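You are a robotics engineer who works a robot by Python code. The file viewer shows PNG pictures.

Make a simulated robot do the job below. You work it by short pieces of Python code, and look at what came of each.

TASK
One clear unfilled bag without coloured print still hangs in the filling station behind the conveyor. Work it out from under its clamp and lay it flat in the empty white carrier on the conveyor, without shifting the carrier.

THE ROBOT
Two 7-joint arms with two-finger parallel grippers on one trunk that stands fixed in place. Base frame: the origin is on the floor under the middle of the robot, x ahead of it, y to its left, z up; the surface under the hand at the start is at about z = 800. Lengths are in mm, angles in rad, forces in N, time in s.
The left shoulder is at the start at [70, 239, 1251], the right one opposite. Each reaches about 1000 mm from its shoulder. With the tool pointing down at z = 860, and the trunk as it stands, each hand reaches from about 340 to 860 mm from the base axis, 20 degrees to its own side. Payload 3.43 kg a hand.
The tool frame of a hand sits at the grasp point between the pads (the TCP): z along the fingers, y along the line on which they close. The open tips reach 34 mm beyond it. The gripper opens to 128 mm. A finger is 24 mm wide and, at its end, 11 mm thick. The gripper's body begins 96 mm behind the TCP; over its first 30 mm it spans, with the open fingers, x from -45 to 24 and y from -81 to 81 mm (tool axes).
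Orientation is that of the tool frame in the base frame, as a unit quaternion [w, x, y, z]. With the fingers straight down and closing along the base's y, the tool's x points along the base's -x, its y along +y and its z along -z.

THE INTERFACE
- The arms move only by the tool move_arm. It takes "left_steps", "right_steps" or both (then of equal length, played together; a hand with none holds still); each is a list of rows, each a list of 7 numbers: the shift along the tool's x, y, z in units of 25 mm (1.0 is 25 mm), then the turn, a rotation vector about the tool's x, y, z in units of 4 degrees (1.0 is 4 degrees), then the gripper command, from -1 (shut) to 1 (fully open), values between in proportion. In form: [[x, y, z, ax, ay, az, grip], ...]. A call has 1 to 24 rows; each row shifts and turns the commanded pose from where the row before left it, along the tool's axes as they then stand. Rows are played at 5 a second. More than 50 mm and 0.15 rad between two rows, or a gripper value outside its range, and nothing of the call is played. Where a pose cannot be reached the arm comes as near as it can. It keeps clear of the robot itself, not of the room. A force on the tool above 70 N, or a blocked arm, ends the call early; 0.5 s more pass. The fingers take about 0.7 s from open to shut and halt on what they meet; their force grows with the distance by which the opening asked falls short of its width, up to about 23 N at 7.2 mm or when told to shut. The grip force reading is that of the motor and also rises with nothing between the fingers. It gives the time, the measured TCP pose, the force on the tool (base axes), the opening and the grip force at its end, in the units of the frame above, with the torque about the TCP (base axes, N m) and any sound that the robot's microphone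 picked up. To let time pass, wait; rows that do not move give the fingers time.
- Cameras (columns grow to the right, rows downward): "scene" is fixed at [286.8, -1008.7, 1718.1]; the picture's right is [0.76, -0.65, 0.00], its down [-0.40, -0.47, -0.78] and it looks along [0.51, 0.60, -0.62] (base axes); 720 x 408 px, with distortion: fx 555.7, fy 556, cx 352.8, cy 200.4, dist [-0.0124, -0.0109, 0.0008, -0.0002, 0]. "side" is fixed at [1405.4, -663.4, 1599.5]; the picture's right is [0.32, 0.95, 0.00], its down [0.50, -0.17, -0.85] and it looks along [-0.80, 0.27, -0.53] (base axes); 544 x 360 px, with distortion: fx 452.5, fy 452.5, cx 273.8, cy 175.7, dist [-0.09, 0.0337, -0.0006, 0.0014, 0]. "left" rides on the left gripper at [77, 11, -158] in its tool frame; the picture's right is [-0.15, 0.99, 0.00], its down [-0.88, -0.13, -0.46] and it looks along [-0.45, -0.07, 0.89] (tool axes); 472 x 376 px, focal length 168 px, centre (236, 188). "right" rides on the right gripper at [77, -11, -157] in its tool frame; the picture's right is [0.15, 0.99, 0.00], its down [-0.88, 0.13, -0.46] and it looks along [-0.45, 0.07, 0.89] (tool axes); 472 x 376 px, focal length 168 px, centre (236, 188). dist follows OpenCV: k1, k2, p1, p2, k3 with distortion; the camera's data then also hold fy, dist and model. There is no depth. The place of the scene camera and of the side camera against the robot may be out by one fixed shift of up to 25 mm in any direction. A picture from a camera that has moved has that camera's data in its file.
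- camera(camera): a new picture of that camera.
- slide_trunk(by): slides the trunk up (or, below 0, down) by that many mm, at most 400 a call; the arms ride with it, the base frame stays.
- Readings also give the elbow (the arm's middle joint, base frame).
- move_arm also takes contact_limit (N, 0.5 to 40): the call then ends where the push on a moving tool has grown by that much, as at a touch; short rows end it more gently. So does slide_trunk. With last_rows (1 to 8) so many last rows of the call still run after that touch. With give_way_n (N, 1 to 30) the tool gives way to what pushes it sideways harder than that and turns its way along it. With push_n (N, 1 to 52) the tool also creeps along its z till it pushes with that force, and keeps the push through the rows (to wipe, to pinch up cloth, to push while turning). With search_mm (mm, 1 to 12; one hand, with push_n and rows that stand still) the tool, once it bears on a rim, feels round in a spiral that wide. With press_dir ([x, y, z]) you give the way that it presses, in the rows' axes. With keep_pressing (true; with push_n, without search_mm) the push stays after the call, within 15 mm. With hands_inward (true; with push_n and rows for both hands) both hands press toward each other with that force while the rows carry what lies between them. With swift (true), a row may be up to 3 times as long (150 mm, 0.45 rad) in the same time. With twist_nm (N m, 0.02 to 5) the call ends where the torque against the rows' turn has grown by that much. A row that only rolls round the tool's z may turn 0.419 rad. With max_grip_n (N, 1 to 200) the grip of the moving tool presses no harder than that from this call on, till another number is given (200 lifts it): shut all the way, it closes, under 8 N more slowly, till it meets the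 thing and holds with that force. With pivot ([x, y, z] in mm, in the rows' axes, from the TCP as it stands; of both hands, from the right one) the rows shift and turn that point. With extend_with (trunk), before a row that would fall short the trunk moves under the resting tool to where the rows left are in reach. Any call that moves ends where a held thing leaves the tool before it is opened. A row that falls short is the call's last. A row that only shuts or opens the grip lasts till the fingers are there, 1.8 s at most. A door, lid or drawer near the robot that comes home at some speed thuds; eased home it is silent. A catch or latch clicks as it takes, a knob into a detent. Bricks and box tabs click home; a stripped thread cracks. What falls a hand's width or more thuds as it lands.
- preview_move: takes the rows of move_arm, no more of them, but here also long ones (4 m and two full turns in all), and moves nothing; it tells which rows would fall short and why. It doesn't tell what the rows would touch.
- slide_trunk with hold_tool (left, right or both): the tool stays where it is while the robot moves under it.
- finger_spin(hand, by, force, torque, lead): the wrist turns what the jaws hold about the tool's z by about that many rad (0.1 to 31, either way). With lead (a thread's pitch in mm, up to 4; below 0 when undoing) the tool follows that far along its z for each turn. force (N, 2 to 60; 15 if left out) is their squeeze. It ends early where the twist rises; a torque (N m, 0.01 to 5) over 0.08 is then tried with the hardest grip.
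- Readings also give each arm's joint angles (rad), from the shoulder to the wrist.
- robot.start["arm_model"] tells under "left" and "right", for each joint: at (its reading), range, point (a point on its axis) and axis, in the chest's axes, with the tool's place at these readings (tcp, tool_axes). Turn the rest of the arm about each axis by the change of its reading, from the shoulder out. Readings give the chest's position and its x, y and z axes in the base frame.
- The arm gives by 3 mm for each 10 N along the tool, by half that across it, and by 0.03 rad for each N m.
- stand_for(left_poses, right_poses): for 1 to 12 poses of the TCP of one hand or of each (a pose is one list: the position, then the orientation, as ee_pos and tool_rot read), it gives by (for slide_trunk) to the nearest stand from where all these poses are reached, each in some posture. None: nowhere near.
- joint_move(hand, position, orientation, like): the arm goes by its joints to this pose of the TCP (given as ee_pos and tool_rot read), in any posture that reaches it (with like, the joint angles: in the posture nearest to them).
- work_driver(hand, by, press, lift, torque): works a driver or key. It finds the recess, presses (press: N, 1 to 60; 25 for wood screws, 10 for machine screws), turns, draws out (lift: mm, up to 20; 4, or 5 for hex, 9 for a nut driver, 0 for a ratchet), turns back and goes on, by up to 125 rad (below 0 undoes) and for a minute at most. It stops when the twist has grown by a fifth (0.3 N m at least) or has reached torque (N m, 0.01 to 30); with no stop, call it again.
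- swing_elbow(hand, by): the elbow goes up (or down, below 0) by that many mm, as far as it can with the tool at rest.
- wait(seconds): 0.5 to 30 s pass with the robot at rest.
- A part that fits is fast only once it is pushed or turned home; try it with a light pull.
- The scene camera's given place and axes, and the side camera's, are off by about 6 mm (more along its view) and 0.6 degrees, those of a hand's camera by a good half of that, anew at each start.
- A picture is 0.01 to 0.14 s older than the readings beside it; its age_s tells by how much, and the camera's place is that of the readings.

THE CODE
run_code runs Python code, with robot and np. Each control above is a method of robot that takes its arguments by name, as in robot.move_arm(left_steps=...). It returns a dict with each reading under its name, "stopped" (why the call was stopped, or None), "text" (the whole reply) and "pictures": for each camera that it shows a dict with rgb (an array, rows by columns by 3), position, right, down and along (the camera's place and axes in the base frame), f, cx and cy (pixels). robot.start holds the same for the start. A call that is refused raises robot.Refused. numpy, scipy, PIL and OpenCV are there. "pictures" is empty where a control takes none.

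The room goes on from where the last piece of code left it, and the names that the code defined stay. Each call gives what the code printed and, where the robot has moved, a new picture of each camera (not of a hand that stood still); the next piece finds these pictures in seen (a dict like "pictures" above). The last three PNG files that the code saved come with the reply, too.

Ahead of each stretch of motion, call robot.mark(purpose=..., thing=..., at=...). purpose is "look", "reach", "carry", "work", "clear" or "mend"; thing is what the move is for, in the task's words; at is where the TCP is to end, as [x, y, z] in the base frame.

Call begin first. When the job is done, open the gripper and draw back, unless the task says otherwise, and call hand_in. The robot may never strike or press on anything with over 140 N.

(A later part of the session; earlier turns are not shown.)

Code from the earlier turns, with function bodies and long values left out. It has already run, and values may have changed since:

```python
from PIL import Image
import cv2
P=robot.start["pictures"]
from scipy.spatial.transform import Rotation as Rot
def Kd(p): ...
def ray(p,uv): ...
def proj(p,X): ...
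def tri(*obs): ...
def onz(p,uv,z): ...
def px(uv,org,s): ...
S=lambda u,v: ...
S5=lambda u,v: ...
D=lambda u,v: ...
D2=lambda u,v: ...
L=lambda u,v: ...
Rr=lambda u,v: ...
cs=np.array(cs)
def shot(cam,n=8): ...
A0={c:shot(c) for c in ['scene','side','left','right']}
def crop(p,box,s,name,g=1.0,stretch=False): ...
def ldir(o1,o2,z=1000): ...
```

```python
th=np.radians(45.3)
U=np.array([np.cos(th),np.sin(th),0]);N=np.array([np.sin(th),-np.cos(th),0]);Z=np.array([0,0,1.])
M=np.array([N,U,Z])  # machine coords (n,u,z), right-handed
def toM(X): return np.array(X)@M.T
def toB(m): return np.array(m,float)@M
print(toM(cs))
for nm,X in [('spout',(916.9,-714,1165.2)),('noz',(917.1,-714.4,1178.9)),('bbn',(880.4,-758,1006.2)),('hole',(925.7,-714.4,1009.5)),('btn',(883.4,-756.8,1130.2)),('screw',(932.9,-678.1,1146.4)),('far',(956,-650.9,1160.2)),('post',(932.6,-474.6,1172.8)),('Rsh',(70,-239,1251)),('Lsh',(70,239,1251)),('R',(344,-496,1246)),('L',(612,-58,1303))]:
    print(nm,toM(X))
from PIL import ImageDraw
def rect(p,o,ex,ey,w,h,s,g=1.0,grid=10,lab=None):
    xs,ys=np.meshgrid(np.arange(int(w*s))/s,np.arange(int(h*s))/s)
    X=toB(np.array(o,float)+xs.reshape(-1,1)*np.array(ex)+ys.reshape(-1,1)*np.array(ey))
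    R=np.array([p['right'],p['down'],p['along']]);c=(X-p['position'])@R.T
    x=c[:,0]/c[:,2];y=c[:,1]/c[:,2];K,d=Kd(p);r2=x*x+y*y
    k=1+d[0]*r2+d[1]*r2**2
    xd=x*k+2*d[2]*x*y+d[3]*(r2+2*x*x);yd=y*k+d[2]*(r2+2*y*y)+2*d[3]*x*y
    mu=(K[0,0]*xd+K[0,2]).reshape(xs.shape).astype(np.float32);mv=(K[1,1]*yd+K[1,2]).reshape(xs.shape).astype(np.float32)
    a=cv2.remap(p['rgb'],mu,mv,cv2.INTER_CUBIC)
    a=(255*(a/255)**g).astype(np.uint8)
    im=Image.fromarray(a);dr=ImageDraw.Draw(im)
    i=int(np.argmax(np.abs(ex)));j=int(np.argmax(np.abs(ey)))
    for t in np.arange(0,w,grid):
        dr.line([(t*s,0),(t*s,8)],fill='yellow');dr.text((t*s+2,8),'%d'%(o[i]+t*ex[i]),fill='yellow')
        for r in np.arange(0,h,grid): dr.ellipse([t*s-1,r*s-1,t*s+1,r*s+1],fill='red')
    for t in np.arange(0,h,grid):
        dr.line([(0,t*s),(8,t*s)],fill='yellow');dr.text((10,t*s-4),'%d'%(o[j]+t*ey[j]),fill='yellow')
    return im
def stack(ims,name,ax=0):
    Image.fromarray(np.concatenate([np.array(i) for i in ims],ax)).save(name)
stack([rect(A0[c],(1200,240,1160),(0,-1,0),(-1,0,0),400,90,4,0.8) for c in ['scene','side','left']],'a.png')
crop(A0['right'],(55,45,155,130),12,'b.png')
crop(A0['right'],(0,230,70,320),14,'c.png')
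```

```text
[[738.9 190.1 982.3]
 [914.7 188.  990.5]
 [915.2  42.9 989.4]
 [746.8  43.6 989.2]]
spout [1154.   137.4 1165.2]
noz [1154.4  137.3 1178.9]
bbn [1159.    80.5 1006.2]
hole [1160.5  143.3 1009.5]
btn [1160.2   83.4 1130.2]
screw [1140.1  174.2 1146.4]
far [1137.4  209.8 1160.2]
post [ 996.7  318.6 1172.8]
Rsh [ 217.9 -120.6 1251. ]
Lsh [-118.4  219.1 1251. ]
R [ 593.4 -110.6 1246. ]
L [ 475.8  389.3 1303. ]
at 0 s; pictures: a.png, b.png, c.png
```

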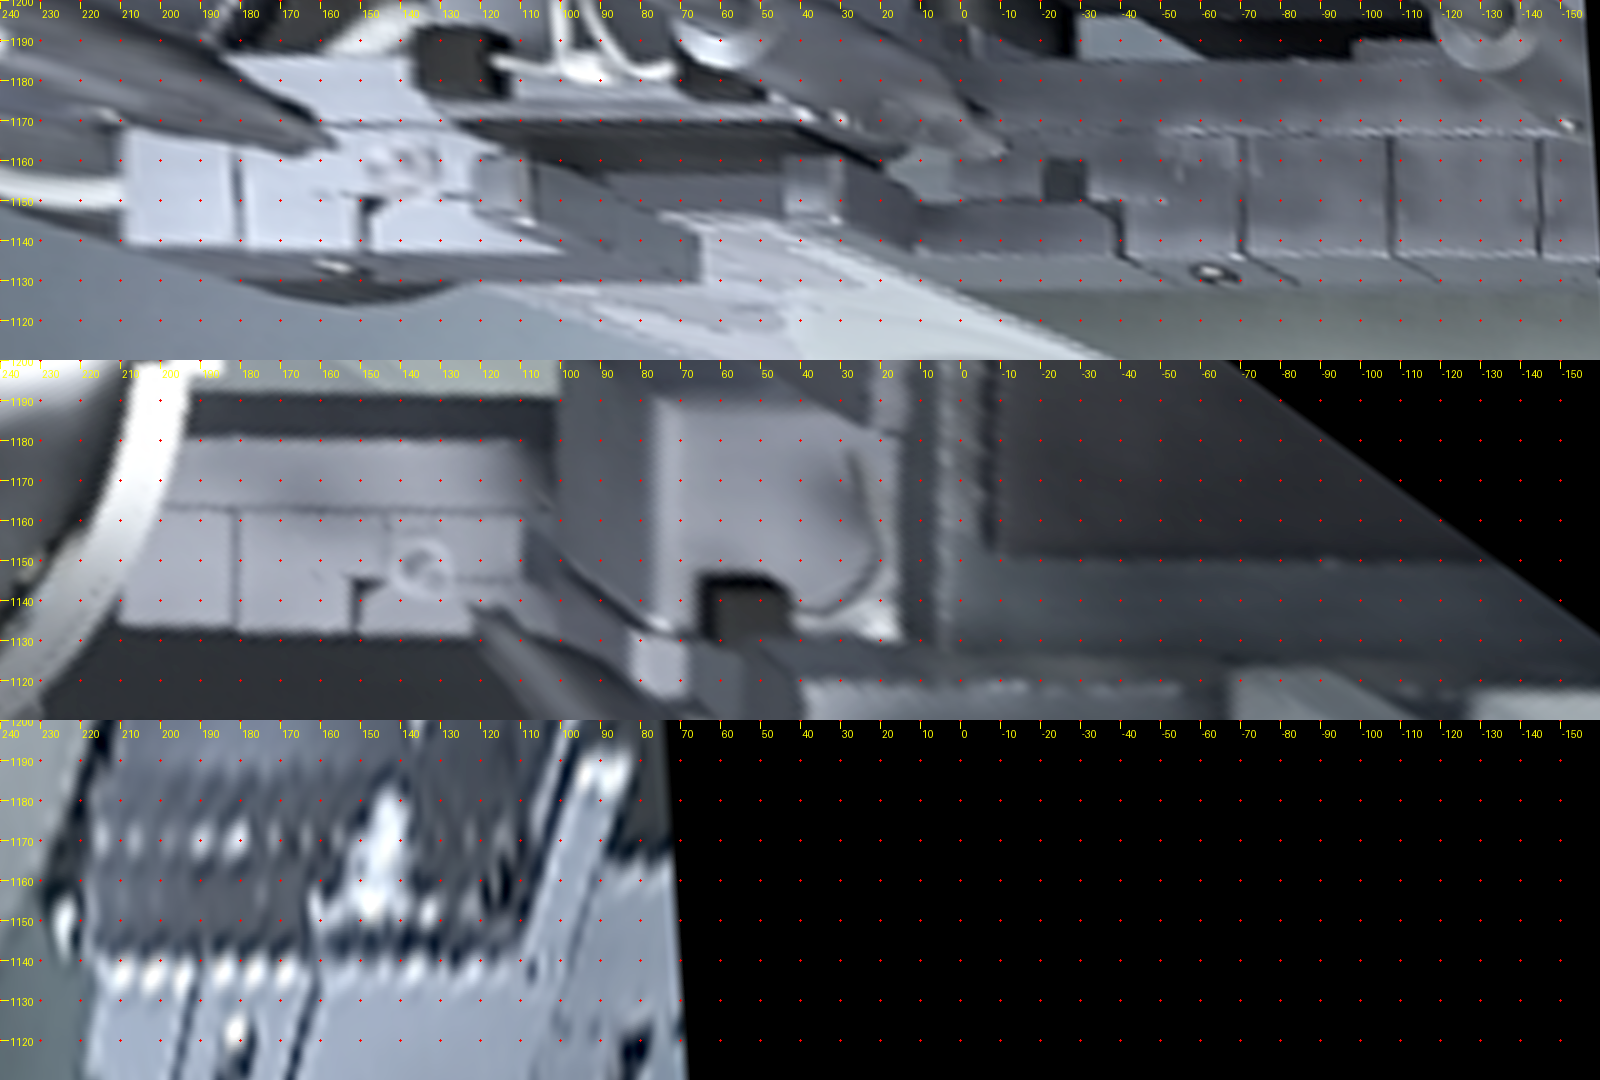

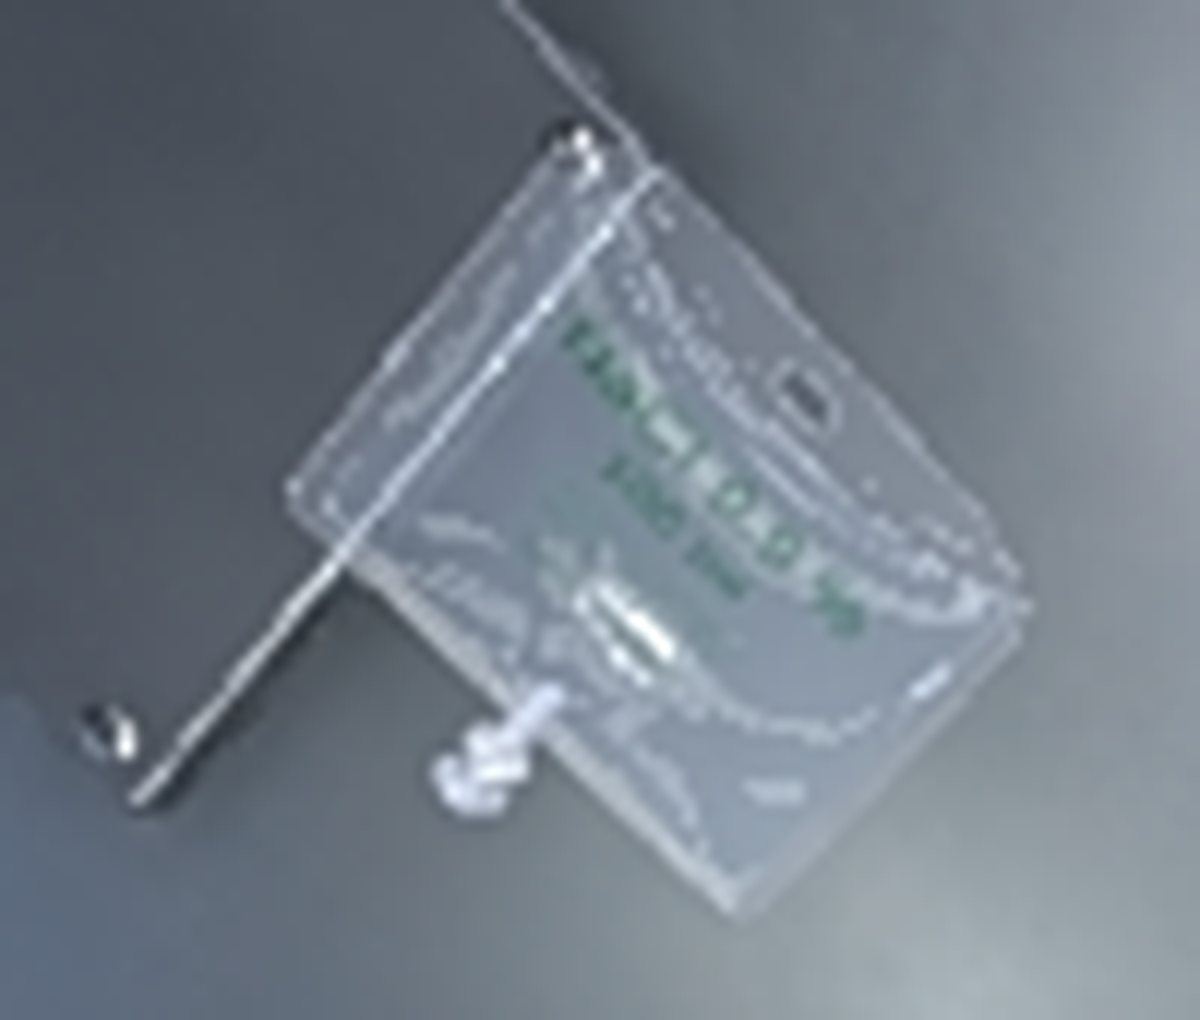

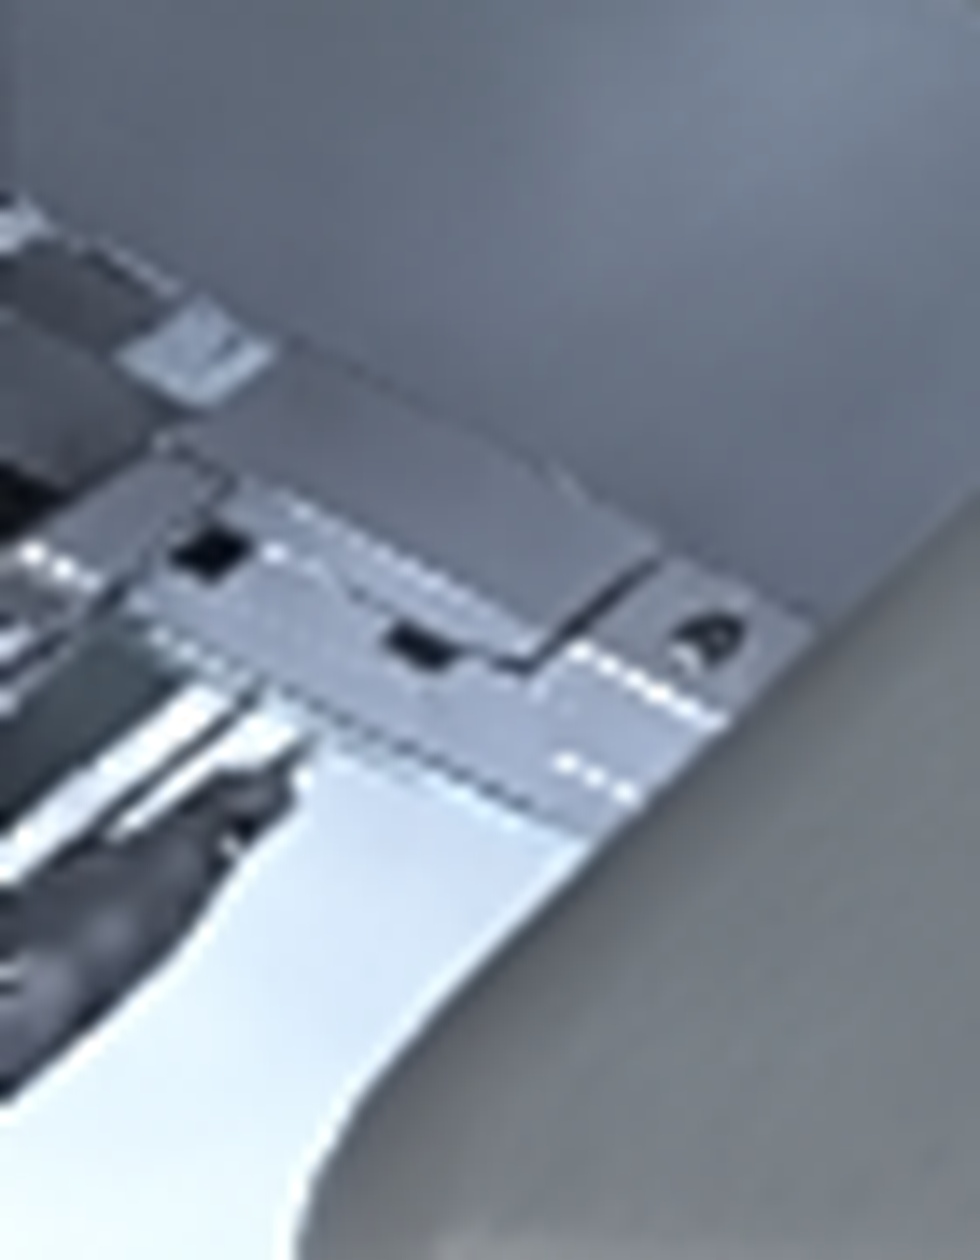

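```python
stack([rect(A0[c],(1156,230,1210),(0,-1,0),(0,0,-1),180,230,4.4,0.9) for c in ['scene','left']],'a.png',1)
stack([rect(A0[c],(940,215,988),(0,-1,0),(-1,0,0),200,220,2.7,1.5,20) for c in ['scene','side','left']],'b.png',1)
crop(A0['scene'],(260,260,400,375),10,'c.png',1.5)
```

```text
at 0 s; pictures: a.png, b.png, c.png
```

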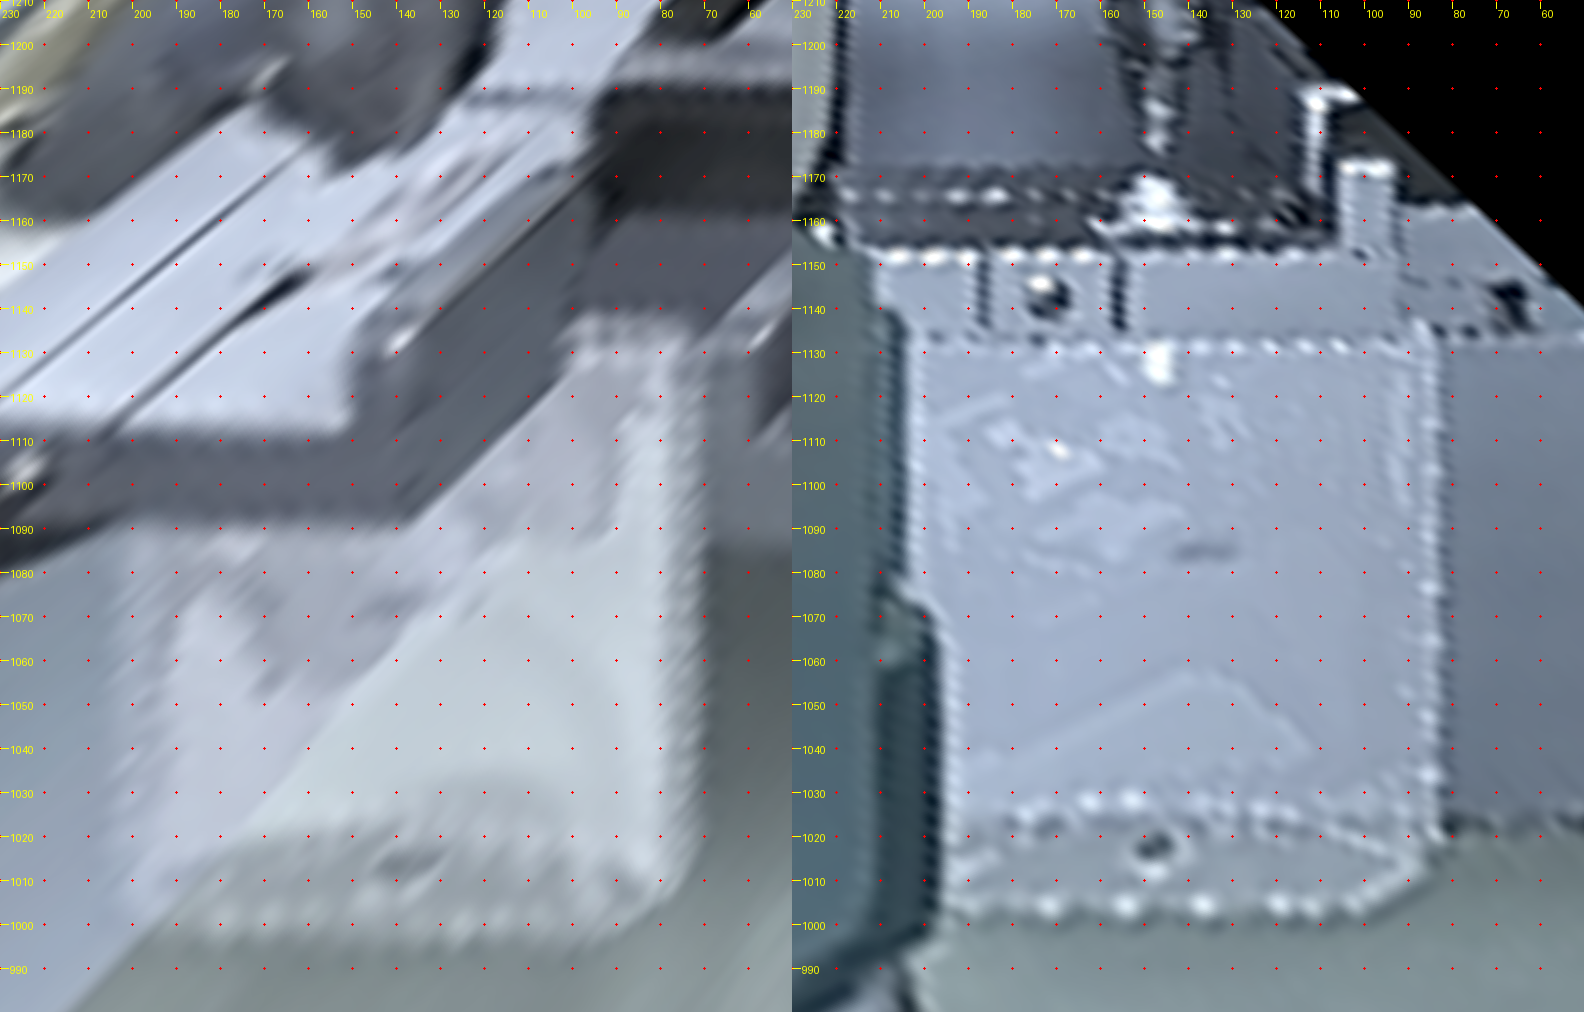

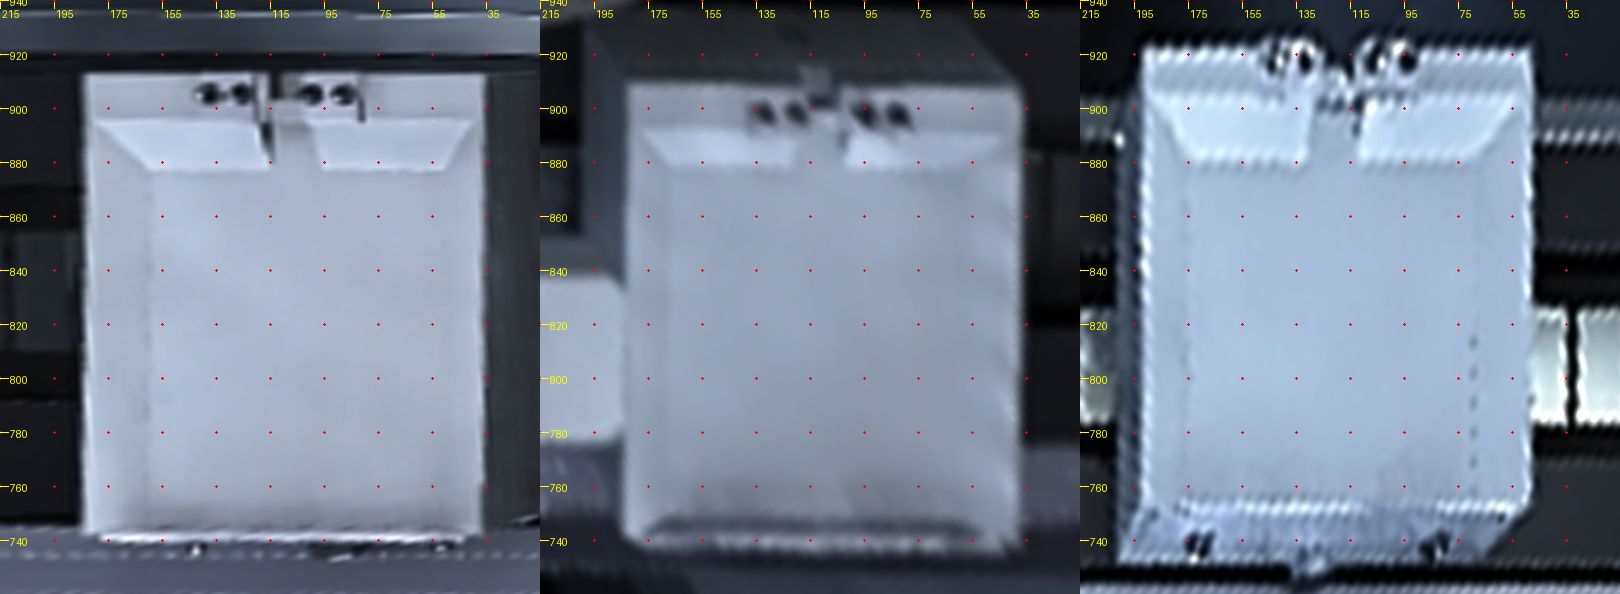

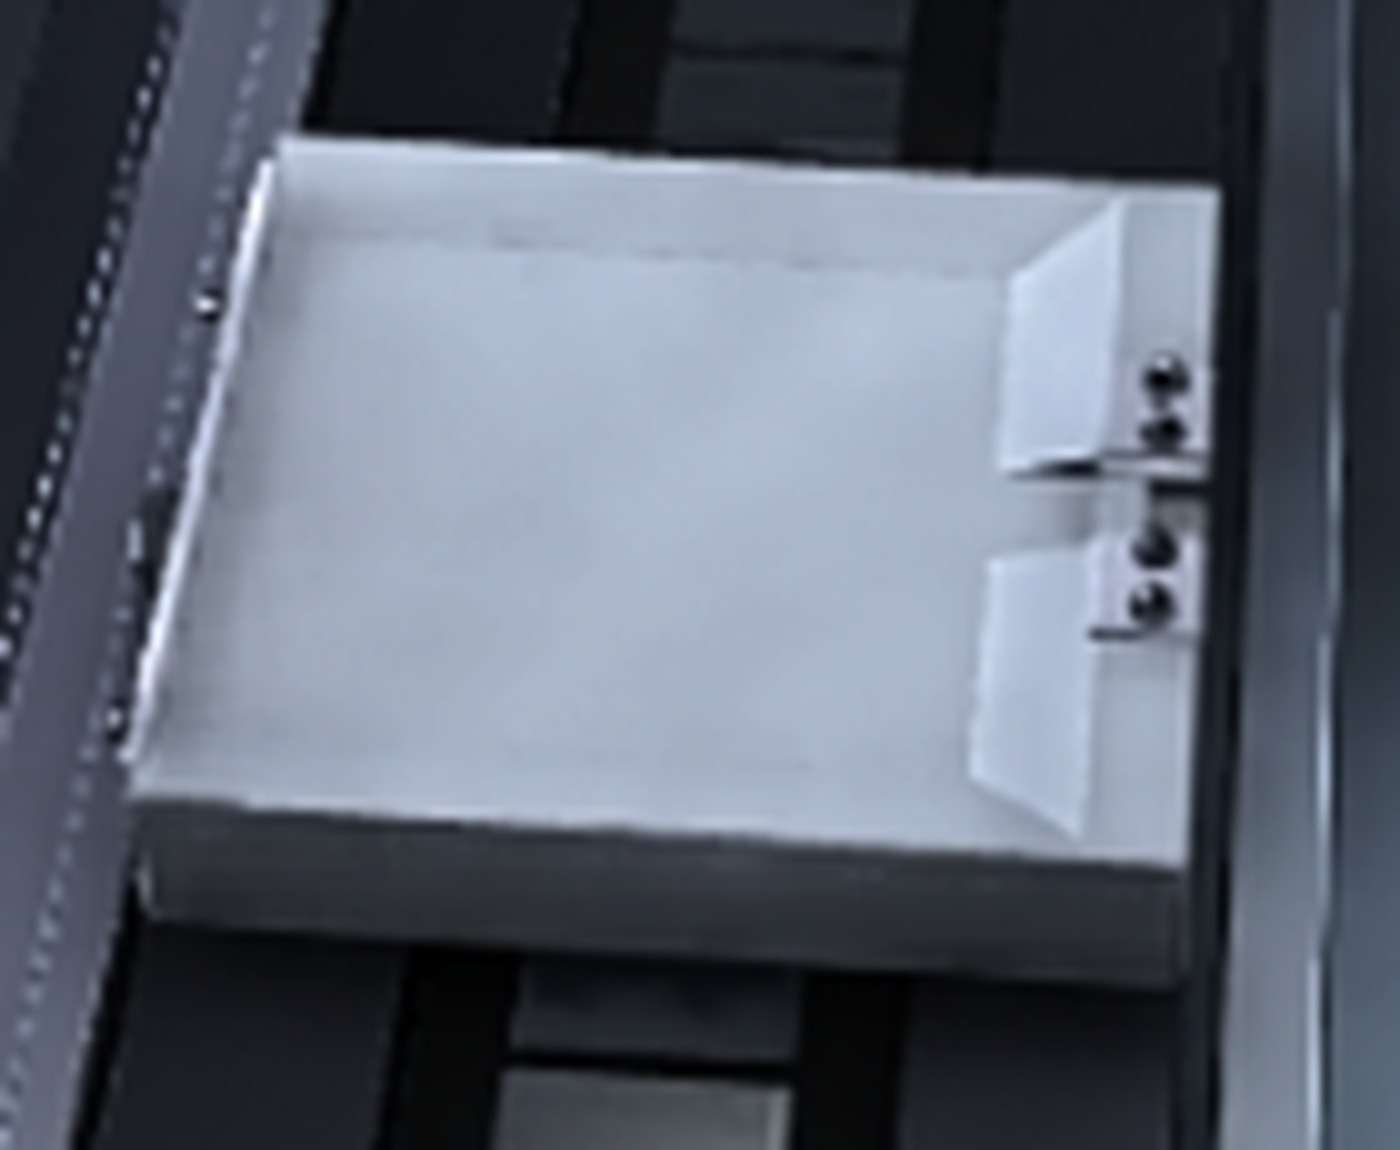

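```python
def T(*o):
    X,e=tri(*o);return toM(X),e
def onplane(o,axis,val):
    a,v=ray(*o);a=toM(a);v=toM(v);return a+v*(val-a[axis])/v[axis]
print('green corner',T(S(1067,606),L(495,920)))
print('green side',T(S(1067,606),L(495,920))[0][2])
zg=T(S(1067,606),L(495,920))[0][2]
print('green back edge(left)',onplane(L(0,815),2,zg),onplane(L(262,915),2,zg))
print('green back edge(side)',onplane(D(125,712),2,zg),onplane(D(450,870),2,zg))
print('green right cam',onplane(Rr(128,420),2,zg),onplane(Rr(60,505),2,zg),onplane(Rr(345,695),2,zg))
print('rail end',T(D2(425,482),Rr(815,118)))
print('carrier bottom',onplane((A0['scene'],px((1172,985),(260,260),10)),1,37))
print('carrier floor corner',T((A0['scene'],px((1005,282),(260,260),10)),L(548,690)),T((A0['scene'],px((970,772),(260,260),10)),L(380,605)))
print('floor notch',T((A0['scene'],px((1000,472),(260,260),10)),D(1160,412)),T((A0['scene'],px((990,557),(260,260),10)),D(1100,392)))
def pose(m,yaw,pitch=0,camup=True,roll=0):
    y,p_=np.radians([yaw,pitch])
    z=toB([np.cos(y)*np.cos(p_),np.sin(y)*np.cos(p_),np.sin(p_)])
    x=Z-z*(z@Z);x/=np.linalg.norm(x)
    if not camup:x=-x
    R=np.array([x,np.cross(z,x),z]).T@Rot.from_rotvec([0,0,np.radians(roll)]).as_matrix()
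    return toB(m),R
def quat(R):
    q=Rot.from_matrix(R).as_quat();return [q[3],q[0],q[1],q[2]]
def plist(pr): return [float(a) for a in list(pr[0])+quat(pr[1])]
for cu in (True,False):
  for yaw in (20,30,40,45,50,55,60,70,90):
    out=[]
    for m in [(1156,80,1090),(1135,75,1090),(1115,90,1090)]:
        r=robot.stand_for(right_poses=[plist(pose(m,yaw,0,cu))]);out.append(r.get('by',r['text']))
    print(cu,yaw,out)
print(r)
```

```text
green corner (array([1100.5,  205.1,  992.1]), array([3.1, 3.1]))
green side 992.097643990298
green back edge(left) [1208.7 -102.6  992.1] [1203.8   63.4  992.1]
green back edge(side) [1105.6  -57.2  992.1] [1107.2   55.5  992.1]
green right cam [1079.2 -368.   992.1] [1171.6 -367.2  992.1] [1176.2 -179.4  992.1]
rail end (array([ 657.5, -249. ,  950.3]), array([2.3, 2.3]))
carrier bottom [911.4  37.  955. ]
carrier floor corner (array([880. , 169.2, 983.2]), array([6.5, 6.5])) (array([882. ,  63.7, 980.6]), array([7.3, 7.3]))
floor notch (array([876.4, 119.4, 984.2]), array([1.7, 1.7])) (array([876.5,  99.5, 985. ]), array([1., 1.]))
True 20 [-100.0, -100.0, -100.0]
True 30 [None, -100.0, -100.0]
True 40 [None, None, -100.0]
True 45 [None, None, None]
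True 50 [None, None, None]
True 55 [None, None, None]
True 60 [None, None, None]
True 70 [None, None, None]
True 90 [None, None, None]
False 20 [-100.0, -100.0, -100.0]
False 30 [None, -100.0, -100.0]
False 40 [None, None, -100.0]
False 45 [None, None, None]
False 50 [None, None, None]
False 55 [None, None, None]
False 60 [None, None, None]
False 70 [None, None, None]
False 90 [None, None, None]
{'stopped': None, 'text': 'by: None', 'by': None, 'pictures': {}}
at 0 s; pictures: scene, side
```

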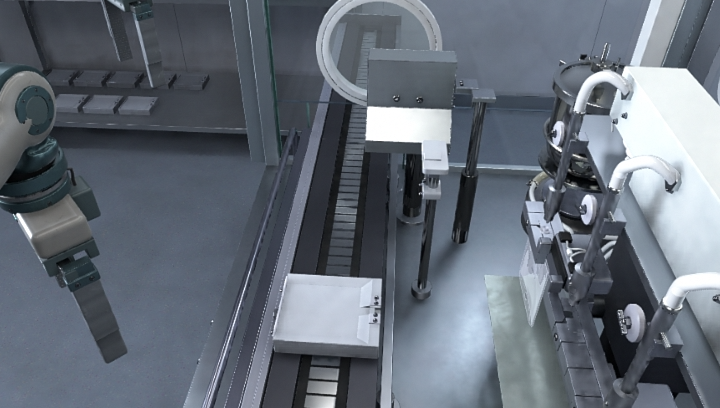

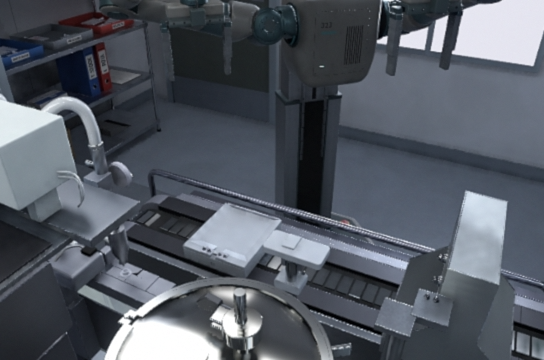

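```python
from scipy.optimize import least_squares
AM=robot.start['arm_model']
CH=np.array(robot.start['chest position']);CA=np.array(robot.start['chest axes']).T
def fk(q,hand='right',dz=0,pts=False):
    m=AM[hand];R=np.eye(3);t=np.zeros(3);ps=[]
    for i in range(7):
        a=np.array(m['axis'][i]);a=a/np.linalg.norm(a);p=np.array(m['point'][i])
        ps.append(CA@(R@p+t)+CH+[0,0,dz])
        Ri=Rot.from_rotvec(a*(q[i]-m['at'][i])).as_matrix()
        t=R@(p-Ri@p)+t;R=R@Ri
    X=CA@(R@np.array(m['tcp'])+t)+CH+[0,0,dz];RR=CA@R@np.array(m['tool_axes']).T
    return (X,RR,np.array(ps)) if pts else (X,RR)
q0=np.array(robot.start['right_joint angles'])
print(fk(q0,pts=True),robot.start['right_ee_pos'])
for q4 in (0.035,0.1,0.2,0.3,0.4,0.5,0.6):
    q=q0.copy();q[3]=q4;X,R,ps=fk(q,pts=True);print(q4,np.linalg.norm(ps[5]-ps[1]),np.linalg.norm(X-ps[5]))
SH=toM(ps[1]);print(SH)
def ik(pr,qi,hand='right',dz=0,w=2.0):
    rg=np.array(AM[hand]['range'])
    def f(q):
        X,R=fk(q,hand,dz);return np.r_[X-pr[0],300*Rot.from_matrix(R@pr[1].T).as_rotvec(),w*(q-qi)]
    s=least_squares(f,np.clip(qi,rg[:,0]+1e-3,rg[:,1]-1e-3),bounds=(rg[:,0],rg[:,1]));return s.x,np.linalg.norm(s.fun[:6])
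for z in (992,970,950,930):
    print(z,'front',onplane(S(1067,606),2,z),onplane(L(495,920),2,z),onplane(D(180,665),2,z),onplane(Rr(128,420),2,z),'back',onplane(L(262,915),2,z),onplane(Rr(345,695),2,z))
```

```text
(array([ 340.2, -492.2, 1248.6]), array([[-1., -0.,  0.],
       [-0.,  1., -0.],
       [-0., -0., -1.]]), array([[  70. , -162.7, 1251.3],
       [  70. , -238.9, 1251.4],
       [  60.8, -363.7, 1280.7],
       [  67.5, -653.1, 1365.5],
       [ 163.3, -619.2, 1413.8],
       [ 339.7, -491.6, 1484.6],
       [ 339.8, -491.7, 1429.6]])) [344.1, -496.4, 1246.1]
0.035 766.0920282151892 236.00646007965528
0.1 767.3815699827557 236.00643477373748
0.2 767.8051830363738 236.00640433771022
0.3 766.3369296665109 236.0063851402268
0.4 762.9806335954974 236.00637787467804
0.5 757.7450442515554 236.00638280374844
0.6 750.6438250022107 236.00639974921324
[ 217.8 -120.6 1251.4]
992 front [1098.3  201.6  992. ] [1105.3  206.1  992. ] [1086.2  -56.9  992. ] [1079.3 -368.1  992. ] back [1204.    63.4  992. ] [1176.4 -179.4  992. ]
970 front [1103.9  223.3  970. ] [1137.6  199.7  970. ] [1072.5  -77.7  970. ] [1108.  -378.5  970. ] back [1241.    50.3  970. ] [1210.3 -179.7  970. ]
950 front [1109.   243.1  950. ] [1167.1  193.9  950. ] [1060.   -96.6  950. ] [1134. -388.  950.] back [1274.6   38.4  950. ] [1241.1 -180.   950. ]
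930 front [1114.1  262.8  930. ] [1196.5  188.1  930. ] [1047.5 -115.4  930. ] [1160.1 -397.5  930. ] back [1308.2   26.5  930. ] [1271.9 -180.3  930. ]
at 0 s; pictures: none, as the robot has not moved
```

```python
from scipy.spatial.transform import Slerp, RotationSpline
from scipy.interpolate import PchipInterpolator, CubicSpline
LAST=robot.start
def cur(r=None,hand='right'):
    r=r or LAST;q=r[hand+'_tool_rot']
    return np.array(r[hand+'_ee_pos'],float),Rot.from_quat([q[1],q[2],q[3],q[0]]).as_matrix()
def g_of(mm): return float(np.clip(mm/64-1,-1,1))
def path(wps,n,ease=True):
    Ps=np.array([w[0] for w in wps]);Rs=Rot.from_matrix([w[1] for w in wps])
    d=[max(np.linalg.norm(Ps[i+1]-Ps[i]),300*(Rs[i].inv()*Rs[i+1]).magnitude(),1e-3) for i in range(len(wps)-1)]
    s=np.r_[0,np.cumsum(d)];s/=s[-1]
    v=np.ones(n)
    if ease and n>=5: v[0]=v[-1]=0.4;v[1]=v[-2]=0.8
    t=np.clip(np.cumsum(v)/v.sum(),0,1)
    pp=PchipInterpolator(s,toM(Ps))(t);rr=Slerp(s,Rs)(t).as_matrix()
    return [(toB(a),b) for a,b in zip(pp,rr)]
def rows(p0,ps,grips):
    out=[];p,R=p0
    if np.isscalar(grips):grips=[grips]*len(ps)
    for (a,b),g in zip(ps,grips):
        out.append([float(x) for x in np.r_[R.T@(a-p)/25,np.degrees(Rot.from_matrix(R.T@b).as_rotvec())/4,g_of(g)]]);p,R=a,b
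    return out
def show(r):
    global LAST;LAST=r
    p,R=cur(r);z=toM(R[:,2])
    print('t',r['clock'],'stopped',r['stopped'],'| TCP(n,u,z)',toM(p),'yaw %.1f pitch %.1f'%(np.degrees(np.arctan2(z[1],z[0])),np.degrees(np.arcsin(z[2]))),'F(n,u,z)',toM(r['right_ft_force']),'Tq',np.round(toM(r['right_wrist_torque']),2).tolist(),'open',r['right_opening'],'gf',r['right_gripper_force'])
    print('   q',r['right_joint angles'],'elbow',toM(r['right_elbow']),'chest',r.get('chest position'))
print('frame post',onplane(S(600,362),2,800))
p0=cur();p0d=(p0[0]+[0,0,-110],p0[1])
for cu in (False,True):
    W=pose((1075,60,1085),25,-10,cu)
    ps=path([p0d,W],18 if not cu else 24)
    q=q0.copy()
    for p_ in ps:
        q,e=ik(p_,q,dz=-110,w=5)
        X,R,pt=fk(q,dz=-110,pts=True)
        if not cu: print(np.round(q,2).tolist(),round(e,1),toM(pt[3]),'cam',toM(p_[0]+p_[1]@[77,-11,-157]))
    print(np.round(q,2).tolist())
    print(robot.preview_move(right_steps=rows(p0d,ps,128))['text'])
```

```text
frame post [581.8 793.7 800. ]
[0.29, 1.8, 0.23, 2.1, -1.12, 1.86, -2.54] 0.0 [ 510.4 -415.3 1251.4] cam [ 553.9 -171.5 1289.2]
[0.27, 1.79, 0.24, 2.08, -1.19, 1.81, -2.56] 0.0 [ 513.4 -413.8 1247.7] cam [ 567.9 -168.3 1280.9]
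[0.24, 1.78, 0.24, 2.05, -1.27, 1.75, -2.59] 0.0 [ 516.9 -411.8 1243. ] cam [ 585.8 -163.8 1269.5]
[0.21, 1.77, 0.25, 2.02, -1.36, 1.67, -2.6] 0.0 [ 520.4 -409.7 1238.6] cam [ 604.3 -158.6 1257.1]
[0.17, 1.76, 0.25, 2.0, -1.44, 1.59, -2.61] 0.0 [ 523.8 -407.4 1234.7] cam [ 623.3 -152.8 1243.7]
[0.13, 1.76, 0.25, 1.97, -1.51, 1.49, -2.62] 0.0 [ 527.1 -404.8 1231.8] cam [ 643.  -146.3 1229.4]
[0.08, 1.76, 0.26, 1.95, -1.58, 1.39, -2.61] 0.0 [ 530.4 -401.6 1230.4] cam [ 663.5 -139.  1214.3]
[0.02, 1.76, 0.27, 1.92, -1.66, 1.27, -2.6] 0.0 [ 533.9 -397.6 1230.8] cam [ 684.8 -131.  1198.4]
[-0.05, 1.77, 0.28, 1.88, -1.73, 1.15, -2.57] 0.0 [ 537.8 -392.1 1233.3] cam [ 707.  -122.2 1181.9]
[-0.14, 1.79, 0.3, 1.84, -1.8, 1.02, -2.52] 0.0 [ 542.7 -384.8 1237.6] cam [ 730.1 -112.7 1164.8]
[-0.24, 1.81, 0.32, 1.8, -1.88, 0.88, -2.45] 0.0 [ 548.9 -374.9 1242.8] cam [ 754.2 -102.3 1147.4]
[-0.35, 1.84, 0.35, 1.75, -1.99, 0.75, -2.36] 0.0 [ 556.9 -362.1 1247.4] cam [ 779.3  -91.2 1129.6]
[-0.47, 1.86, 0.4, 1.69, -2.12, 0.64, -2.22] 0.1 [ 566.9 -346.8 1249. ] cam [ 805.5  -79.3 1111.6]
[-0.62, 1.89, 0.48, 1.62, -2.29, 0.55, -2.06] 0.1 [ 578.7 -329.6 1244.8] cam [ 832.8  -66.6 1093.6]
[-0.79, 1.91, 0.61, 1.54, -2.49, 0.48, -1.87] 0.1 [ 591.7 -311.  1234. ] cam [ 861.1  -53.1 1075.5]
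[-0.98, 1.93, 0.76, 1.44, -2.71, 0.44, -1.67] 0.1 [ 604.9 -290.7 1217.6] cam [ 890.6  -38.9 1057.6]
[-1.15, 1.95, 0.93, 1.35, -2.86, 0.41, -1.56] 1.8 [ 615.2 -273.9 1197.9] cam [ 915.   -27.1 1043.4]
[-1.15, 1.98, 0.91, 1.29, -2.86, 0.39, -1.53] 12.0 [ 619.1 -261.4 1202.4] cam [ 927.4  -21.  1036.4]
[-1.15, 1.98, 0.91, 1.29, -2.86, 0.39, -1.53]
right hand would fall short: row 18 (row 18: joint 1, 5 at its end (1 is at the shoulder); short by 7.0 mm and 0.035 rad; another posture of the arm reaches the last pose; with extend_with the robot looks for a place from which the rows are in reach)
[-1.15, 2.57, -0.25, 0.76, -2.86, 0.13, -3.0]
right hand would fall short: row 6, 7, 8, 9, 10, 11, 12, 13, 14, 15, 16, 17, 18, 19, 20, 21, 22, 23, 24 (row 6: joint 6, 7 at its end (1 is at the shoulder); short by 10.0 mm and 0.052 rad; another posture of the arm reaches the last pose; with extend_with the robot looks for a place from which the rows are in reach)
at 0 s; pictures: scene, side
```

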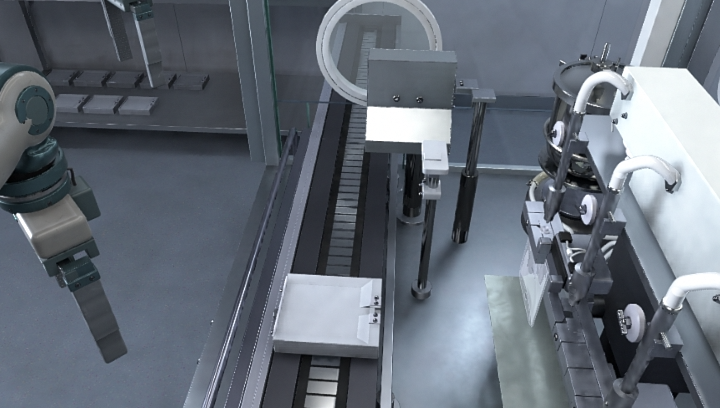

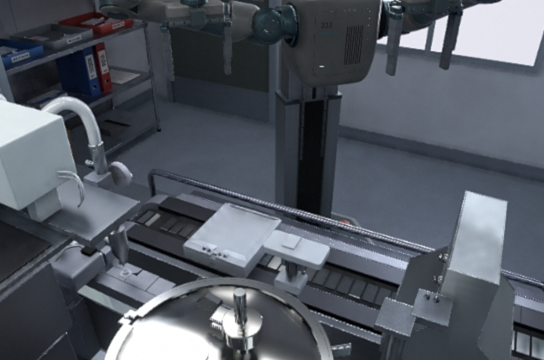

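```python
rg=np.array(AM['right']['range'])
def place_pose(m,tilt,camup,yaw=90):
    y=np.radians(yaw);h=np.array([np.cos(y),np.sin(y),0]);t=np.radians(tilt)
    z=toB(h*np.cos(t)+[0,0,-np.sin(t)]);x=toB(np.cross(h,[0,0,1]))*(1 if camup else -1)
    return toB(m),np.array([x,np.cross(z,x),z]).T
rng=np.random.default_rng(0)
def sols(pr,dz,k=25):
    out=[]
    for i in range(k):
        qi=rng.uniform(rg[:,0],rg[:,1]);q,e=ik(pr,qi,dz=dz,w=1)
        if e<1: out.append(q)
    out.sort(key=lambda q:q[0]);return out
for nm,pr in [('W',pose((1075,60,1085),25,-10,False)),('G',pose((1135,75,1085),32,-5,False)),('P',place_pose((815,45,1020),25,False))]:
    print(nm)
    for q in sols(pr,-110,22):
        print('  ',np.round(q,2).tolist(),'margin %.2f'%np.min(np.minimum(q-rg[:,0],rg[:,1]-q)),toM(fk(q,dz=-110,pts=True)[2][3]))
```

```text
W
   [-0.91, 2.16, 0.34, 1.3, -0.22, -0.41, 2.47] margin 0.24 [ 616.5 -220.  1267. ]
   [0.81, 0.81, -0.02, 1.29, -2.64, 0.77, -3.0] margin 0.00 [ 603.5 -175.6  960.2]
   [0.81, 0.81, -0.02, 1.29, -2.64, 0.77, -3.0] margin 0.00 [ 603.5 -175.7  960.2]
   [0.86, 0.57, 0.34, 1.29, -2.74, 0.91, 2.91] margin 0.09 [591.8 -88.8 932.2]
   [0.87, 0.54, 0.39, 1.3, 0.39, -0.93, -0.28] margin 0.94 [590.  -75.3 931.6]
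   [0.93, 1.07, -0.54, 1.29, -2.62, 0.61, -2.54] margin 0.24 [ 614.  -244.8 1030.8]
   [0.97, 0.37, 0.65, 1.29, -2.86, 1.0, 2.59] margin 0.00 [581.5  -6.6 943.1]
   [1.07, 1.14, -0.83, 1.3, 0.49, -0.55, 0.8] margin 1.22 [ 616.8 -260.4 1064.8]
   [1.17, 1.17, -1.0, 1.29, -2.68, 0.52, -2.23] margin 0.18 [ 617.9 -265.9 1083.1]
   [1.17, 0.2, 1.01, 1.29, 0.1, -1.07, -0.93] margin 0.60 [572.5  74.3 997.1]
   [1.55, 1.22, -1.58, 1.3, 0.34, -0.44, 1.27] margin 0.99 [ 619.9 -271.8 1136.5]
   [1.59, 1.21, -1.64, 1.29, -2.81, 0.44, -1.83] margin 0.05 [ 620.1 -271.5 1142.1]
   [1.71, 0.11, 1.82, 1.3, 2.86, 1.0, 1.43] margin 0.00 [ 571.5  118.2 1190.9]
   [1.99, 1.15, -2.27, 1.3, 0.1, -0.39, 1.81] margin 0.29 [ 619.9 -259.2 1202.1]
   [2.09, 0.36, 2.47, 1.29, -0.5, -0.78, -2.39] margin 0.10 [ 588.4    9.1 1315.8]
   [2.14, 0.42, 2.57, 1.3, 2.63, 0.73, 0.64] margin 0.00 [ 591.9  -16.8 1325.3]
G
   [-1.15, 2.3, 0.26, 0.87, 2.05, 0.41, 0.41] margin 0.00 [ 637.1 -147.6 1231. ]
   [1.01, 0.8, -0.15, 0.87, 1.0, -0.5, -0.4] margin 0.84 [ 625.9 -145.6 1009.4]
   [1.12, 0.47, 0.68, 0.87, 0.56, -0.81, -0.91] margin 0.84 [ 613.9  -27.9 1003.2]
   [1.17, 0.42, 0.82, 0.87, 0.47, -0.86, -1.01] margin 0.82 [ 612.5   -7.7 1014.6]
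   [1.28, 0.35, 1.08, 0.87, -2.84, 0.91, 1.95] margin 0.02 [ 611.    22.  1042.9]
   [1.5, 1.06, -1.56, 0.87, 0.76, -0.04, 0.82] margin 0.84 [ 637.9 -209.  1125. ]
   [1.51, 1.06, -1.57, 0.87, 0.69, -0.04, 0.9] margin 0.84 [ 638.  -209.  1126.3]
   [1.54, 1.06, -1.63, 0.87, -2.86, 0.03, -1.8] margin 0.00 [ 638.2 -208.6 1131.2]
   [1.54, 1.06, -1.63, 0.87, -2.86, 0.03, -1.8] margin 0.00 [ 638.2 -208.6 1131.2]
   [1.59, 1.06, -1.75, 0.87, -0.74, -0.04, 2.43] margin 0.57 [ 638.6 -207.4 1141. ]
   [1.6, 1.06, -1.77, 0.87, -0.78, -0.04, 2.47] margin 0.53 [ 638.6 -207.3 1141.9]
   [1.66, 1.05, -1.89, 0.87, -1.1, -0.07, 2.87] margin 0.14 [ 638.9 -205.1 1151.9]
   [1.68, 0.33, 1.94, 0.87, 2.86, 0.92, 1.34] margin 0.00 [ 615.9   37.7 1173.4]
   [1.68, 0.33, 1.94, 0.87, 2.86, 0.92, 1.34] margin 0.00 [ 615.9   37.7 1173.5]
   [1.68, 1.05, -1.95, 0.87, 1.98, 0.09, -0.19] margin 0.62 [ 639.  -203.9 1156.6]
   [1.92, 0.51, 2.57, 0.87, 2.47, 0.75, 0.91] margin 0.00 [ 626.2  -31.7 1241. ]
   [1.92, 0.51, 2.57, 0.87, 2.47, 0.75, 0.91] margin 0.00 [ 626.2  -31.7 1241. ]
P
   [-0.81, 2.57, -0.69, 1.53, 1.36, 1.41, 2.23] margin 0.00 [ 586.4 -108.6 1361.8]
   [-0.71, 1.66, 0.57, 1.53, 2.74, -0.8, 0.24] margin 0.13 [ 557.1 -383.1 1164.6]
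   [-0.42, 1.95, -0.1, 1.53, -2.86, -0.78, -0.28] margin 0.00 [ 564.4 -340.2 1269. ]
   [-0.42, 1.95, -0.1, 1.53, -2.86, -0.78, -0.28] margin 0.00 [ 564.3 -340.2 1269. ]
   [0.35, 1.09, 0.21, 1.53, 1.88, -1.31, 0.75] margin 0.70 [ 554.8 -325.4  970.7]
   [0.47, 0.86, 0.41, 1.53, 1.62, -1.6, 0.81] margin 0.41 [ 558.7 -252.5  915.5]
   [0.5, 0.82, 0.45, 1.53, 1.57, -1.66, 0.81] margin 0.35 [ 559.8 -235.6  908.1]
   [0.51, 1.47, -0.46, 1.53, 2.43, -0.9, 0.46] margin 0.43 [ 554.8 -384.6 1105.3]
   [0.59, 0.7, 0.56, 1.53, 1.43, -1.82, 0.8] margin 0.19 [ 563.3 -186.6  894.6]
   [0.7, 0.58, 0.69, 1.53, -1.88, 2.01, -2.39] margin 0.00 [ 567.9 -128.4  892.4]
   [0.7, 0.58, 0.69, 1.53, 1.26, -2.01, 0.75] margin 0.00 [ 567.9 -128.   892.4]
   [0.7, 0.58, 0.69, 1.53, 1.26, -2.01, 0.75] margin 0.00 [ 567.9 -128.   892.4]
   [1.02, 1.51, -1.04, 1.53, -0.6, 0.86, -2.76] margin 0.24 [ 555.6 -385.8 1127.7]
   [1.59, 1.52, -1.65, 1.53, 2.6, -0.84, 0.34] margin 0.26 [ 556.  -385.5 1139.8]
   [1.91, 1.52, -1.99, 1.53, -0.5, 0.83, -2.83] margin 0.17 [ 556.3 -385.2 1146.4]
   [1.98, 0.31, 2.06, 1.53, 1.8, 1.92, 2.23] margin 0.08 [ 594.7   28.4 1284. ]
   [2.16, 1.51, -2.26, 1.53, 2.67, -0.82, 0.29] margin 0.19 [ 556.6 -384.6 1152.9]
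   [2.24, 0.49, 2.35, 1.53, -1.67, -1.55, -0.94] margin 0.21 [ 589.3  -67.2 1350.4]
   [2.26, 0.51, 2.37, 1.53, 1.45, 1.52, 2.21] margin 0.20 [ 588.8  -74.5 1353. ]
at 0 s; pictures: none, as the robot has not moved
```

```python
W=pose((1060,55,1080),25,-5,True)
for like in ([1.55,1.22,-1.58,1.3,0.34,-0.44,-1.87],[1.3,1.22,-1.2,1.3,0.34,-0.44,-2.1]):
    qW,e=ik(W,np.array(like),dz=-120,w=1);print(np.round(qW,2).tolist(),e)
    for t in np.linspace(0,1,11):
        q=q0+(qW-q0)*t;X,R,pt=fk(q,dz=-120,pts=True)
        print('  ',toM(X),'tips',toM(X+R@[0,75,34]),toM(X+R@[0,-75,34]),'cam',toM(X+R@[90,-11,-157]),'elb',toM(pt[3]))
```

```text
[1.44, 1.25, -1.47, 1.38, 0.09, -0.47, -1.67] 0.00539378080271415
   [ 588.  -110.6 1128.6] tips [ 535.3  -57.3 1094.4] [ 640.8 -163.9 1094.7] cam [ 531.4 -181.7 1285.4] elb [ 507.4 -416.8 1245.5]
   [ 592.4  -58.2 1119. ] tips [ 545.1    8.8 1111.5] [ 629.8 -104.8 1062.5] cam [ 548.3 -165.6 1258.3] elb [ 511.5 -421.8 1218.6]
   [ 608.2   -6.6 1127.8] tips [ 574.3   65.9 1147.3] [ 626.2  -40.2 1054.8] cam [ 567.1 -141.5 1241.7] elb [ 518.1 -421.7 1192.6]
   [ 639.7   38.1 1148. ] tips [ 625.9  107.4 1190.2] [ 636.9   22.4 1067.2] cam [ 592.  -113.5 1235.1] elb [ 526.9 -416.7 1168.4]
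   [ 687.7   72.3 1170.3] tips [ 697.9  130.9 1227.3] [ 665.8   76.9 1091.1] cam [ 625.9  -85.3 1235.3] elb [ 537.5 -407.2 1147. ]
   [ 749.5   95.  1186. ] tips [ 784.   137.5 1247.5] [ 713.2  120.  1116.4] cam [ 669.2  -59.2 1237.3] elb [ 549.5 -393.6 1129.2]
   [ 819.8  106.7 1188.6] tips [ 875.2  130.  1245. ] [ 776.1  150.4 1134.2] cam [ 720.   -36.8 1236.7] elb [ 562.6 -376.5 1115.7]
   [ 891.9  108.6 1175.9] tips [ 961.6  111.5 1219.7] [ 848.7  167.9 1138.6] cam [ 774.8  -18.7 1230.2] elb [ 576.  -356.7 1107. ]
   [ 959.3  101.  1149.6] tips [1035.    83.7 1177. ] [ 924.3  172.3 1128. ] cam [ 829.1   -5.5 1217.5] elb [ 589.2 -334.8 1103.6]
   [1016.5   83.4 1115.1] tips [1089.5   47.  1125.9] [ 996.3  162.6 1105.4] cam [ 878.9    1.9 1200.5] elb [ 601.7 -311.7 1105.6]
   [1060.   55. 1080.] tips [1122.4    1.3 1077. ] [1059.   137.3 1077. ] cam [ 920.7    2.2 1183.3] elb [ 612.9 -288.3 1112.9]
[1.18, 1.23, -1.11, 1.38, 0.19, -0.48, -1.9] 0.004301856440562837
   [ 588.  -110.6 1128.6] tips [ 535.3  -57.3 1094.4] [ 640.8 -163.9 1094.7] cam [ 531.4 -181.7 1285.4] elb [ 507.4 -416.8 1245.5]
   [ 589.9  -54.7 1123. ] tips [ 540.5   10.9 1116.1] [ 629.1  -99.3 1066. ] cam [ 548.4 -165.4 1260.4] elb [ 513.  -420.3 1218.8]
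   [ 603.2   -1.1 1137.8] tips [ 565.1   68.8 1158.9] [ 624.7  -31.1 1064.2] cam [ 566.3 -142.  1245.8] elb [ 520.3 -419.5 1192.8]
   [ 633.    43.5 1165.7] tips [ 613.1  109.3 1211. ] [ 635.3   32.4 1084.2] cam [ 589.6 -115.4 1241.5] elb [ 529.1 -414.4 1168.2]
   [ 680.9   75.3 1196.4] tips [ 683.7  129.8 1258.1] [ 665.2   85.1 1116.2] cam [ 621.4  -89.1 1244.3] elb [ 539.3 -405.3 1145.6]
   [ 744.3   93.6 1219.5] tips [ 771.2  131.4 1287.6] [ 714.9  123.8 1148.7] cam [ 662.7  -65.5 1249.4] elb [ 550.5 -392.4 1125.7]
   [ 817.8  100.  1226.8] tips [ 866.2  118.2 1290.9] [ 780.9  148.2 1171.2] cam [ 712.6  -45.6 1251.5] elb [ 562.5 -376.1 1109. ]
   [ 893.5   97.1 1214.2] tips [ 957.7   95.2 1265.8] [ 856.4  160.  1176.1] cam [ 767.7  -29.3 1246.7] elb [ 575.  -356.8 1095.8]
   [ 963.3   87.8 1182.1] tips [1035.5   66.6 1215.8] [ 933.1  161.2 1160.3] cam [ 823.7  -16.1 1232.9] elb [ 587.4 -335.  1086.6]
   [1020.4   73.5 1134.9] tips [1091.7   35.  1149.2] [1002.9  153.4 1125.4] cam [ 876.    -5.6 1210.9] elb [ 599.6 -311.2 1081.5]
   [1060.   55. 1080.] tips [1122.4    1.3 1077. ] [1059.   137.3 1077. ] cam [ 920.7    2.2 1183.3] elb [ 611.1 -286.  1080.8]
at 0 s; pictures: none, as the robot has not moved
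```

```python
robot.mark(purpose="reach",thing="clear unfilled bag",at=[float(a) for a in W[0]])
r=robot.slide_trunk(by=-120);show(r)
r=robot.joint_move(hand='right',position=plist(W)[:3],orientation=plist(W)[3:],like=[1.44,1.25,-1.47,1.38,0.09,-0.47,-1.67]);show(r)
print(r['text'])
```

```text
t 2.1 stopped None | TCP(n,u,z) [ 591.4 -109.1 1127.3] yaw 134.7 pitch -89.9 F(n,u,z) [ 0.4  0.1 -0.1] Tq [0.01, 0.02, -0.03] open 128.0 gf 0.0
   q [0.3, 1.812, 0.236, 2.122, -1.07, 1.883, -2.519] elbow [ 507.6 -415.  1247.4] chest [3.3, -2.0, 1132.0]
t 7.0 stopped None | TCP(n,u,z) [1060.2   53.8 1079.9] yaw 25.1 pitch -4.9 F(n,u,z) [ 0.4 -0.2 -0.1] Tq [-0.0, -0.01, 0.0] open 128.0 gf 0.0
   q [1.44, 1.267, -1.461, 1.405, 0.099, -0.482, -1.682] elbow [ 611.3 -295.7 1110.8] chest [4.3, -3.3, 1127.6]
clock: 7.0
left_ee_pos: [611.5, -57.9, 1183.3]
left_tool_rot: [-0.001, -0.001, 1.0, 0.002]
left_ft_force: [0.1, 0.0, 0.2]
left_wrist_torque: [0.0, 0.0, 0.02]
left_opening: 127.9
left_gripper_force: 0.1
left_joint angles: [1.995, 0.049, -1.435, 1.155, -1.234, 1.873, -1.953]
left_elbow: [461.4, 227.8, 1312.7]
right_ee_pos: [791.5, -707.5, 1079.9]
right_tool_rot: [0.116, 0.726, -0.125, 0.666]
right_ft_force: [0.1, -0.4, -0.1]
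right_wrist_torque: [-0.01, -0.01, 0.0]
right_opening: 128.0
right_gripper_force: 0.0
right_joint angles: [1.44, 1.267, -1.461, 1.405, 0.099, -0.482, -1.682]
right_elbow: [226.5, -640.2, 1110.8]
trunk travel left (down, up): [-611.0, 329.0]
chest position: [4.3, -3.3, 1127.6]
chest axes: [[1.0, 0.0, -0.004], [0.0, 1.0, 0.0024], [0.004, -0.0024, 1.0]]
at 7 s; pictures: scene, right, left, side
```

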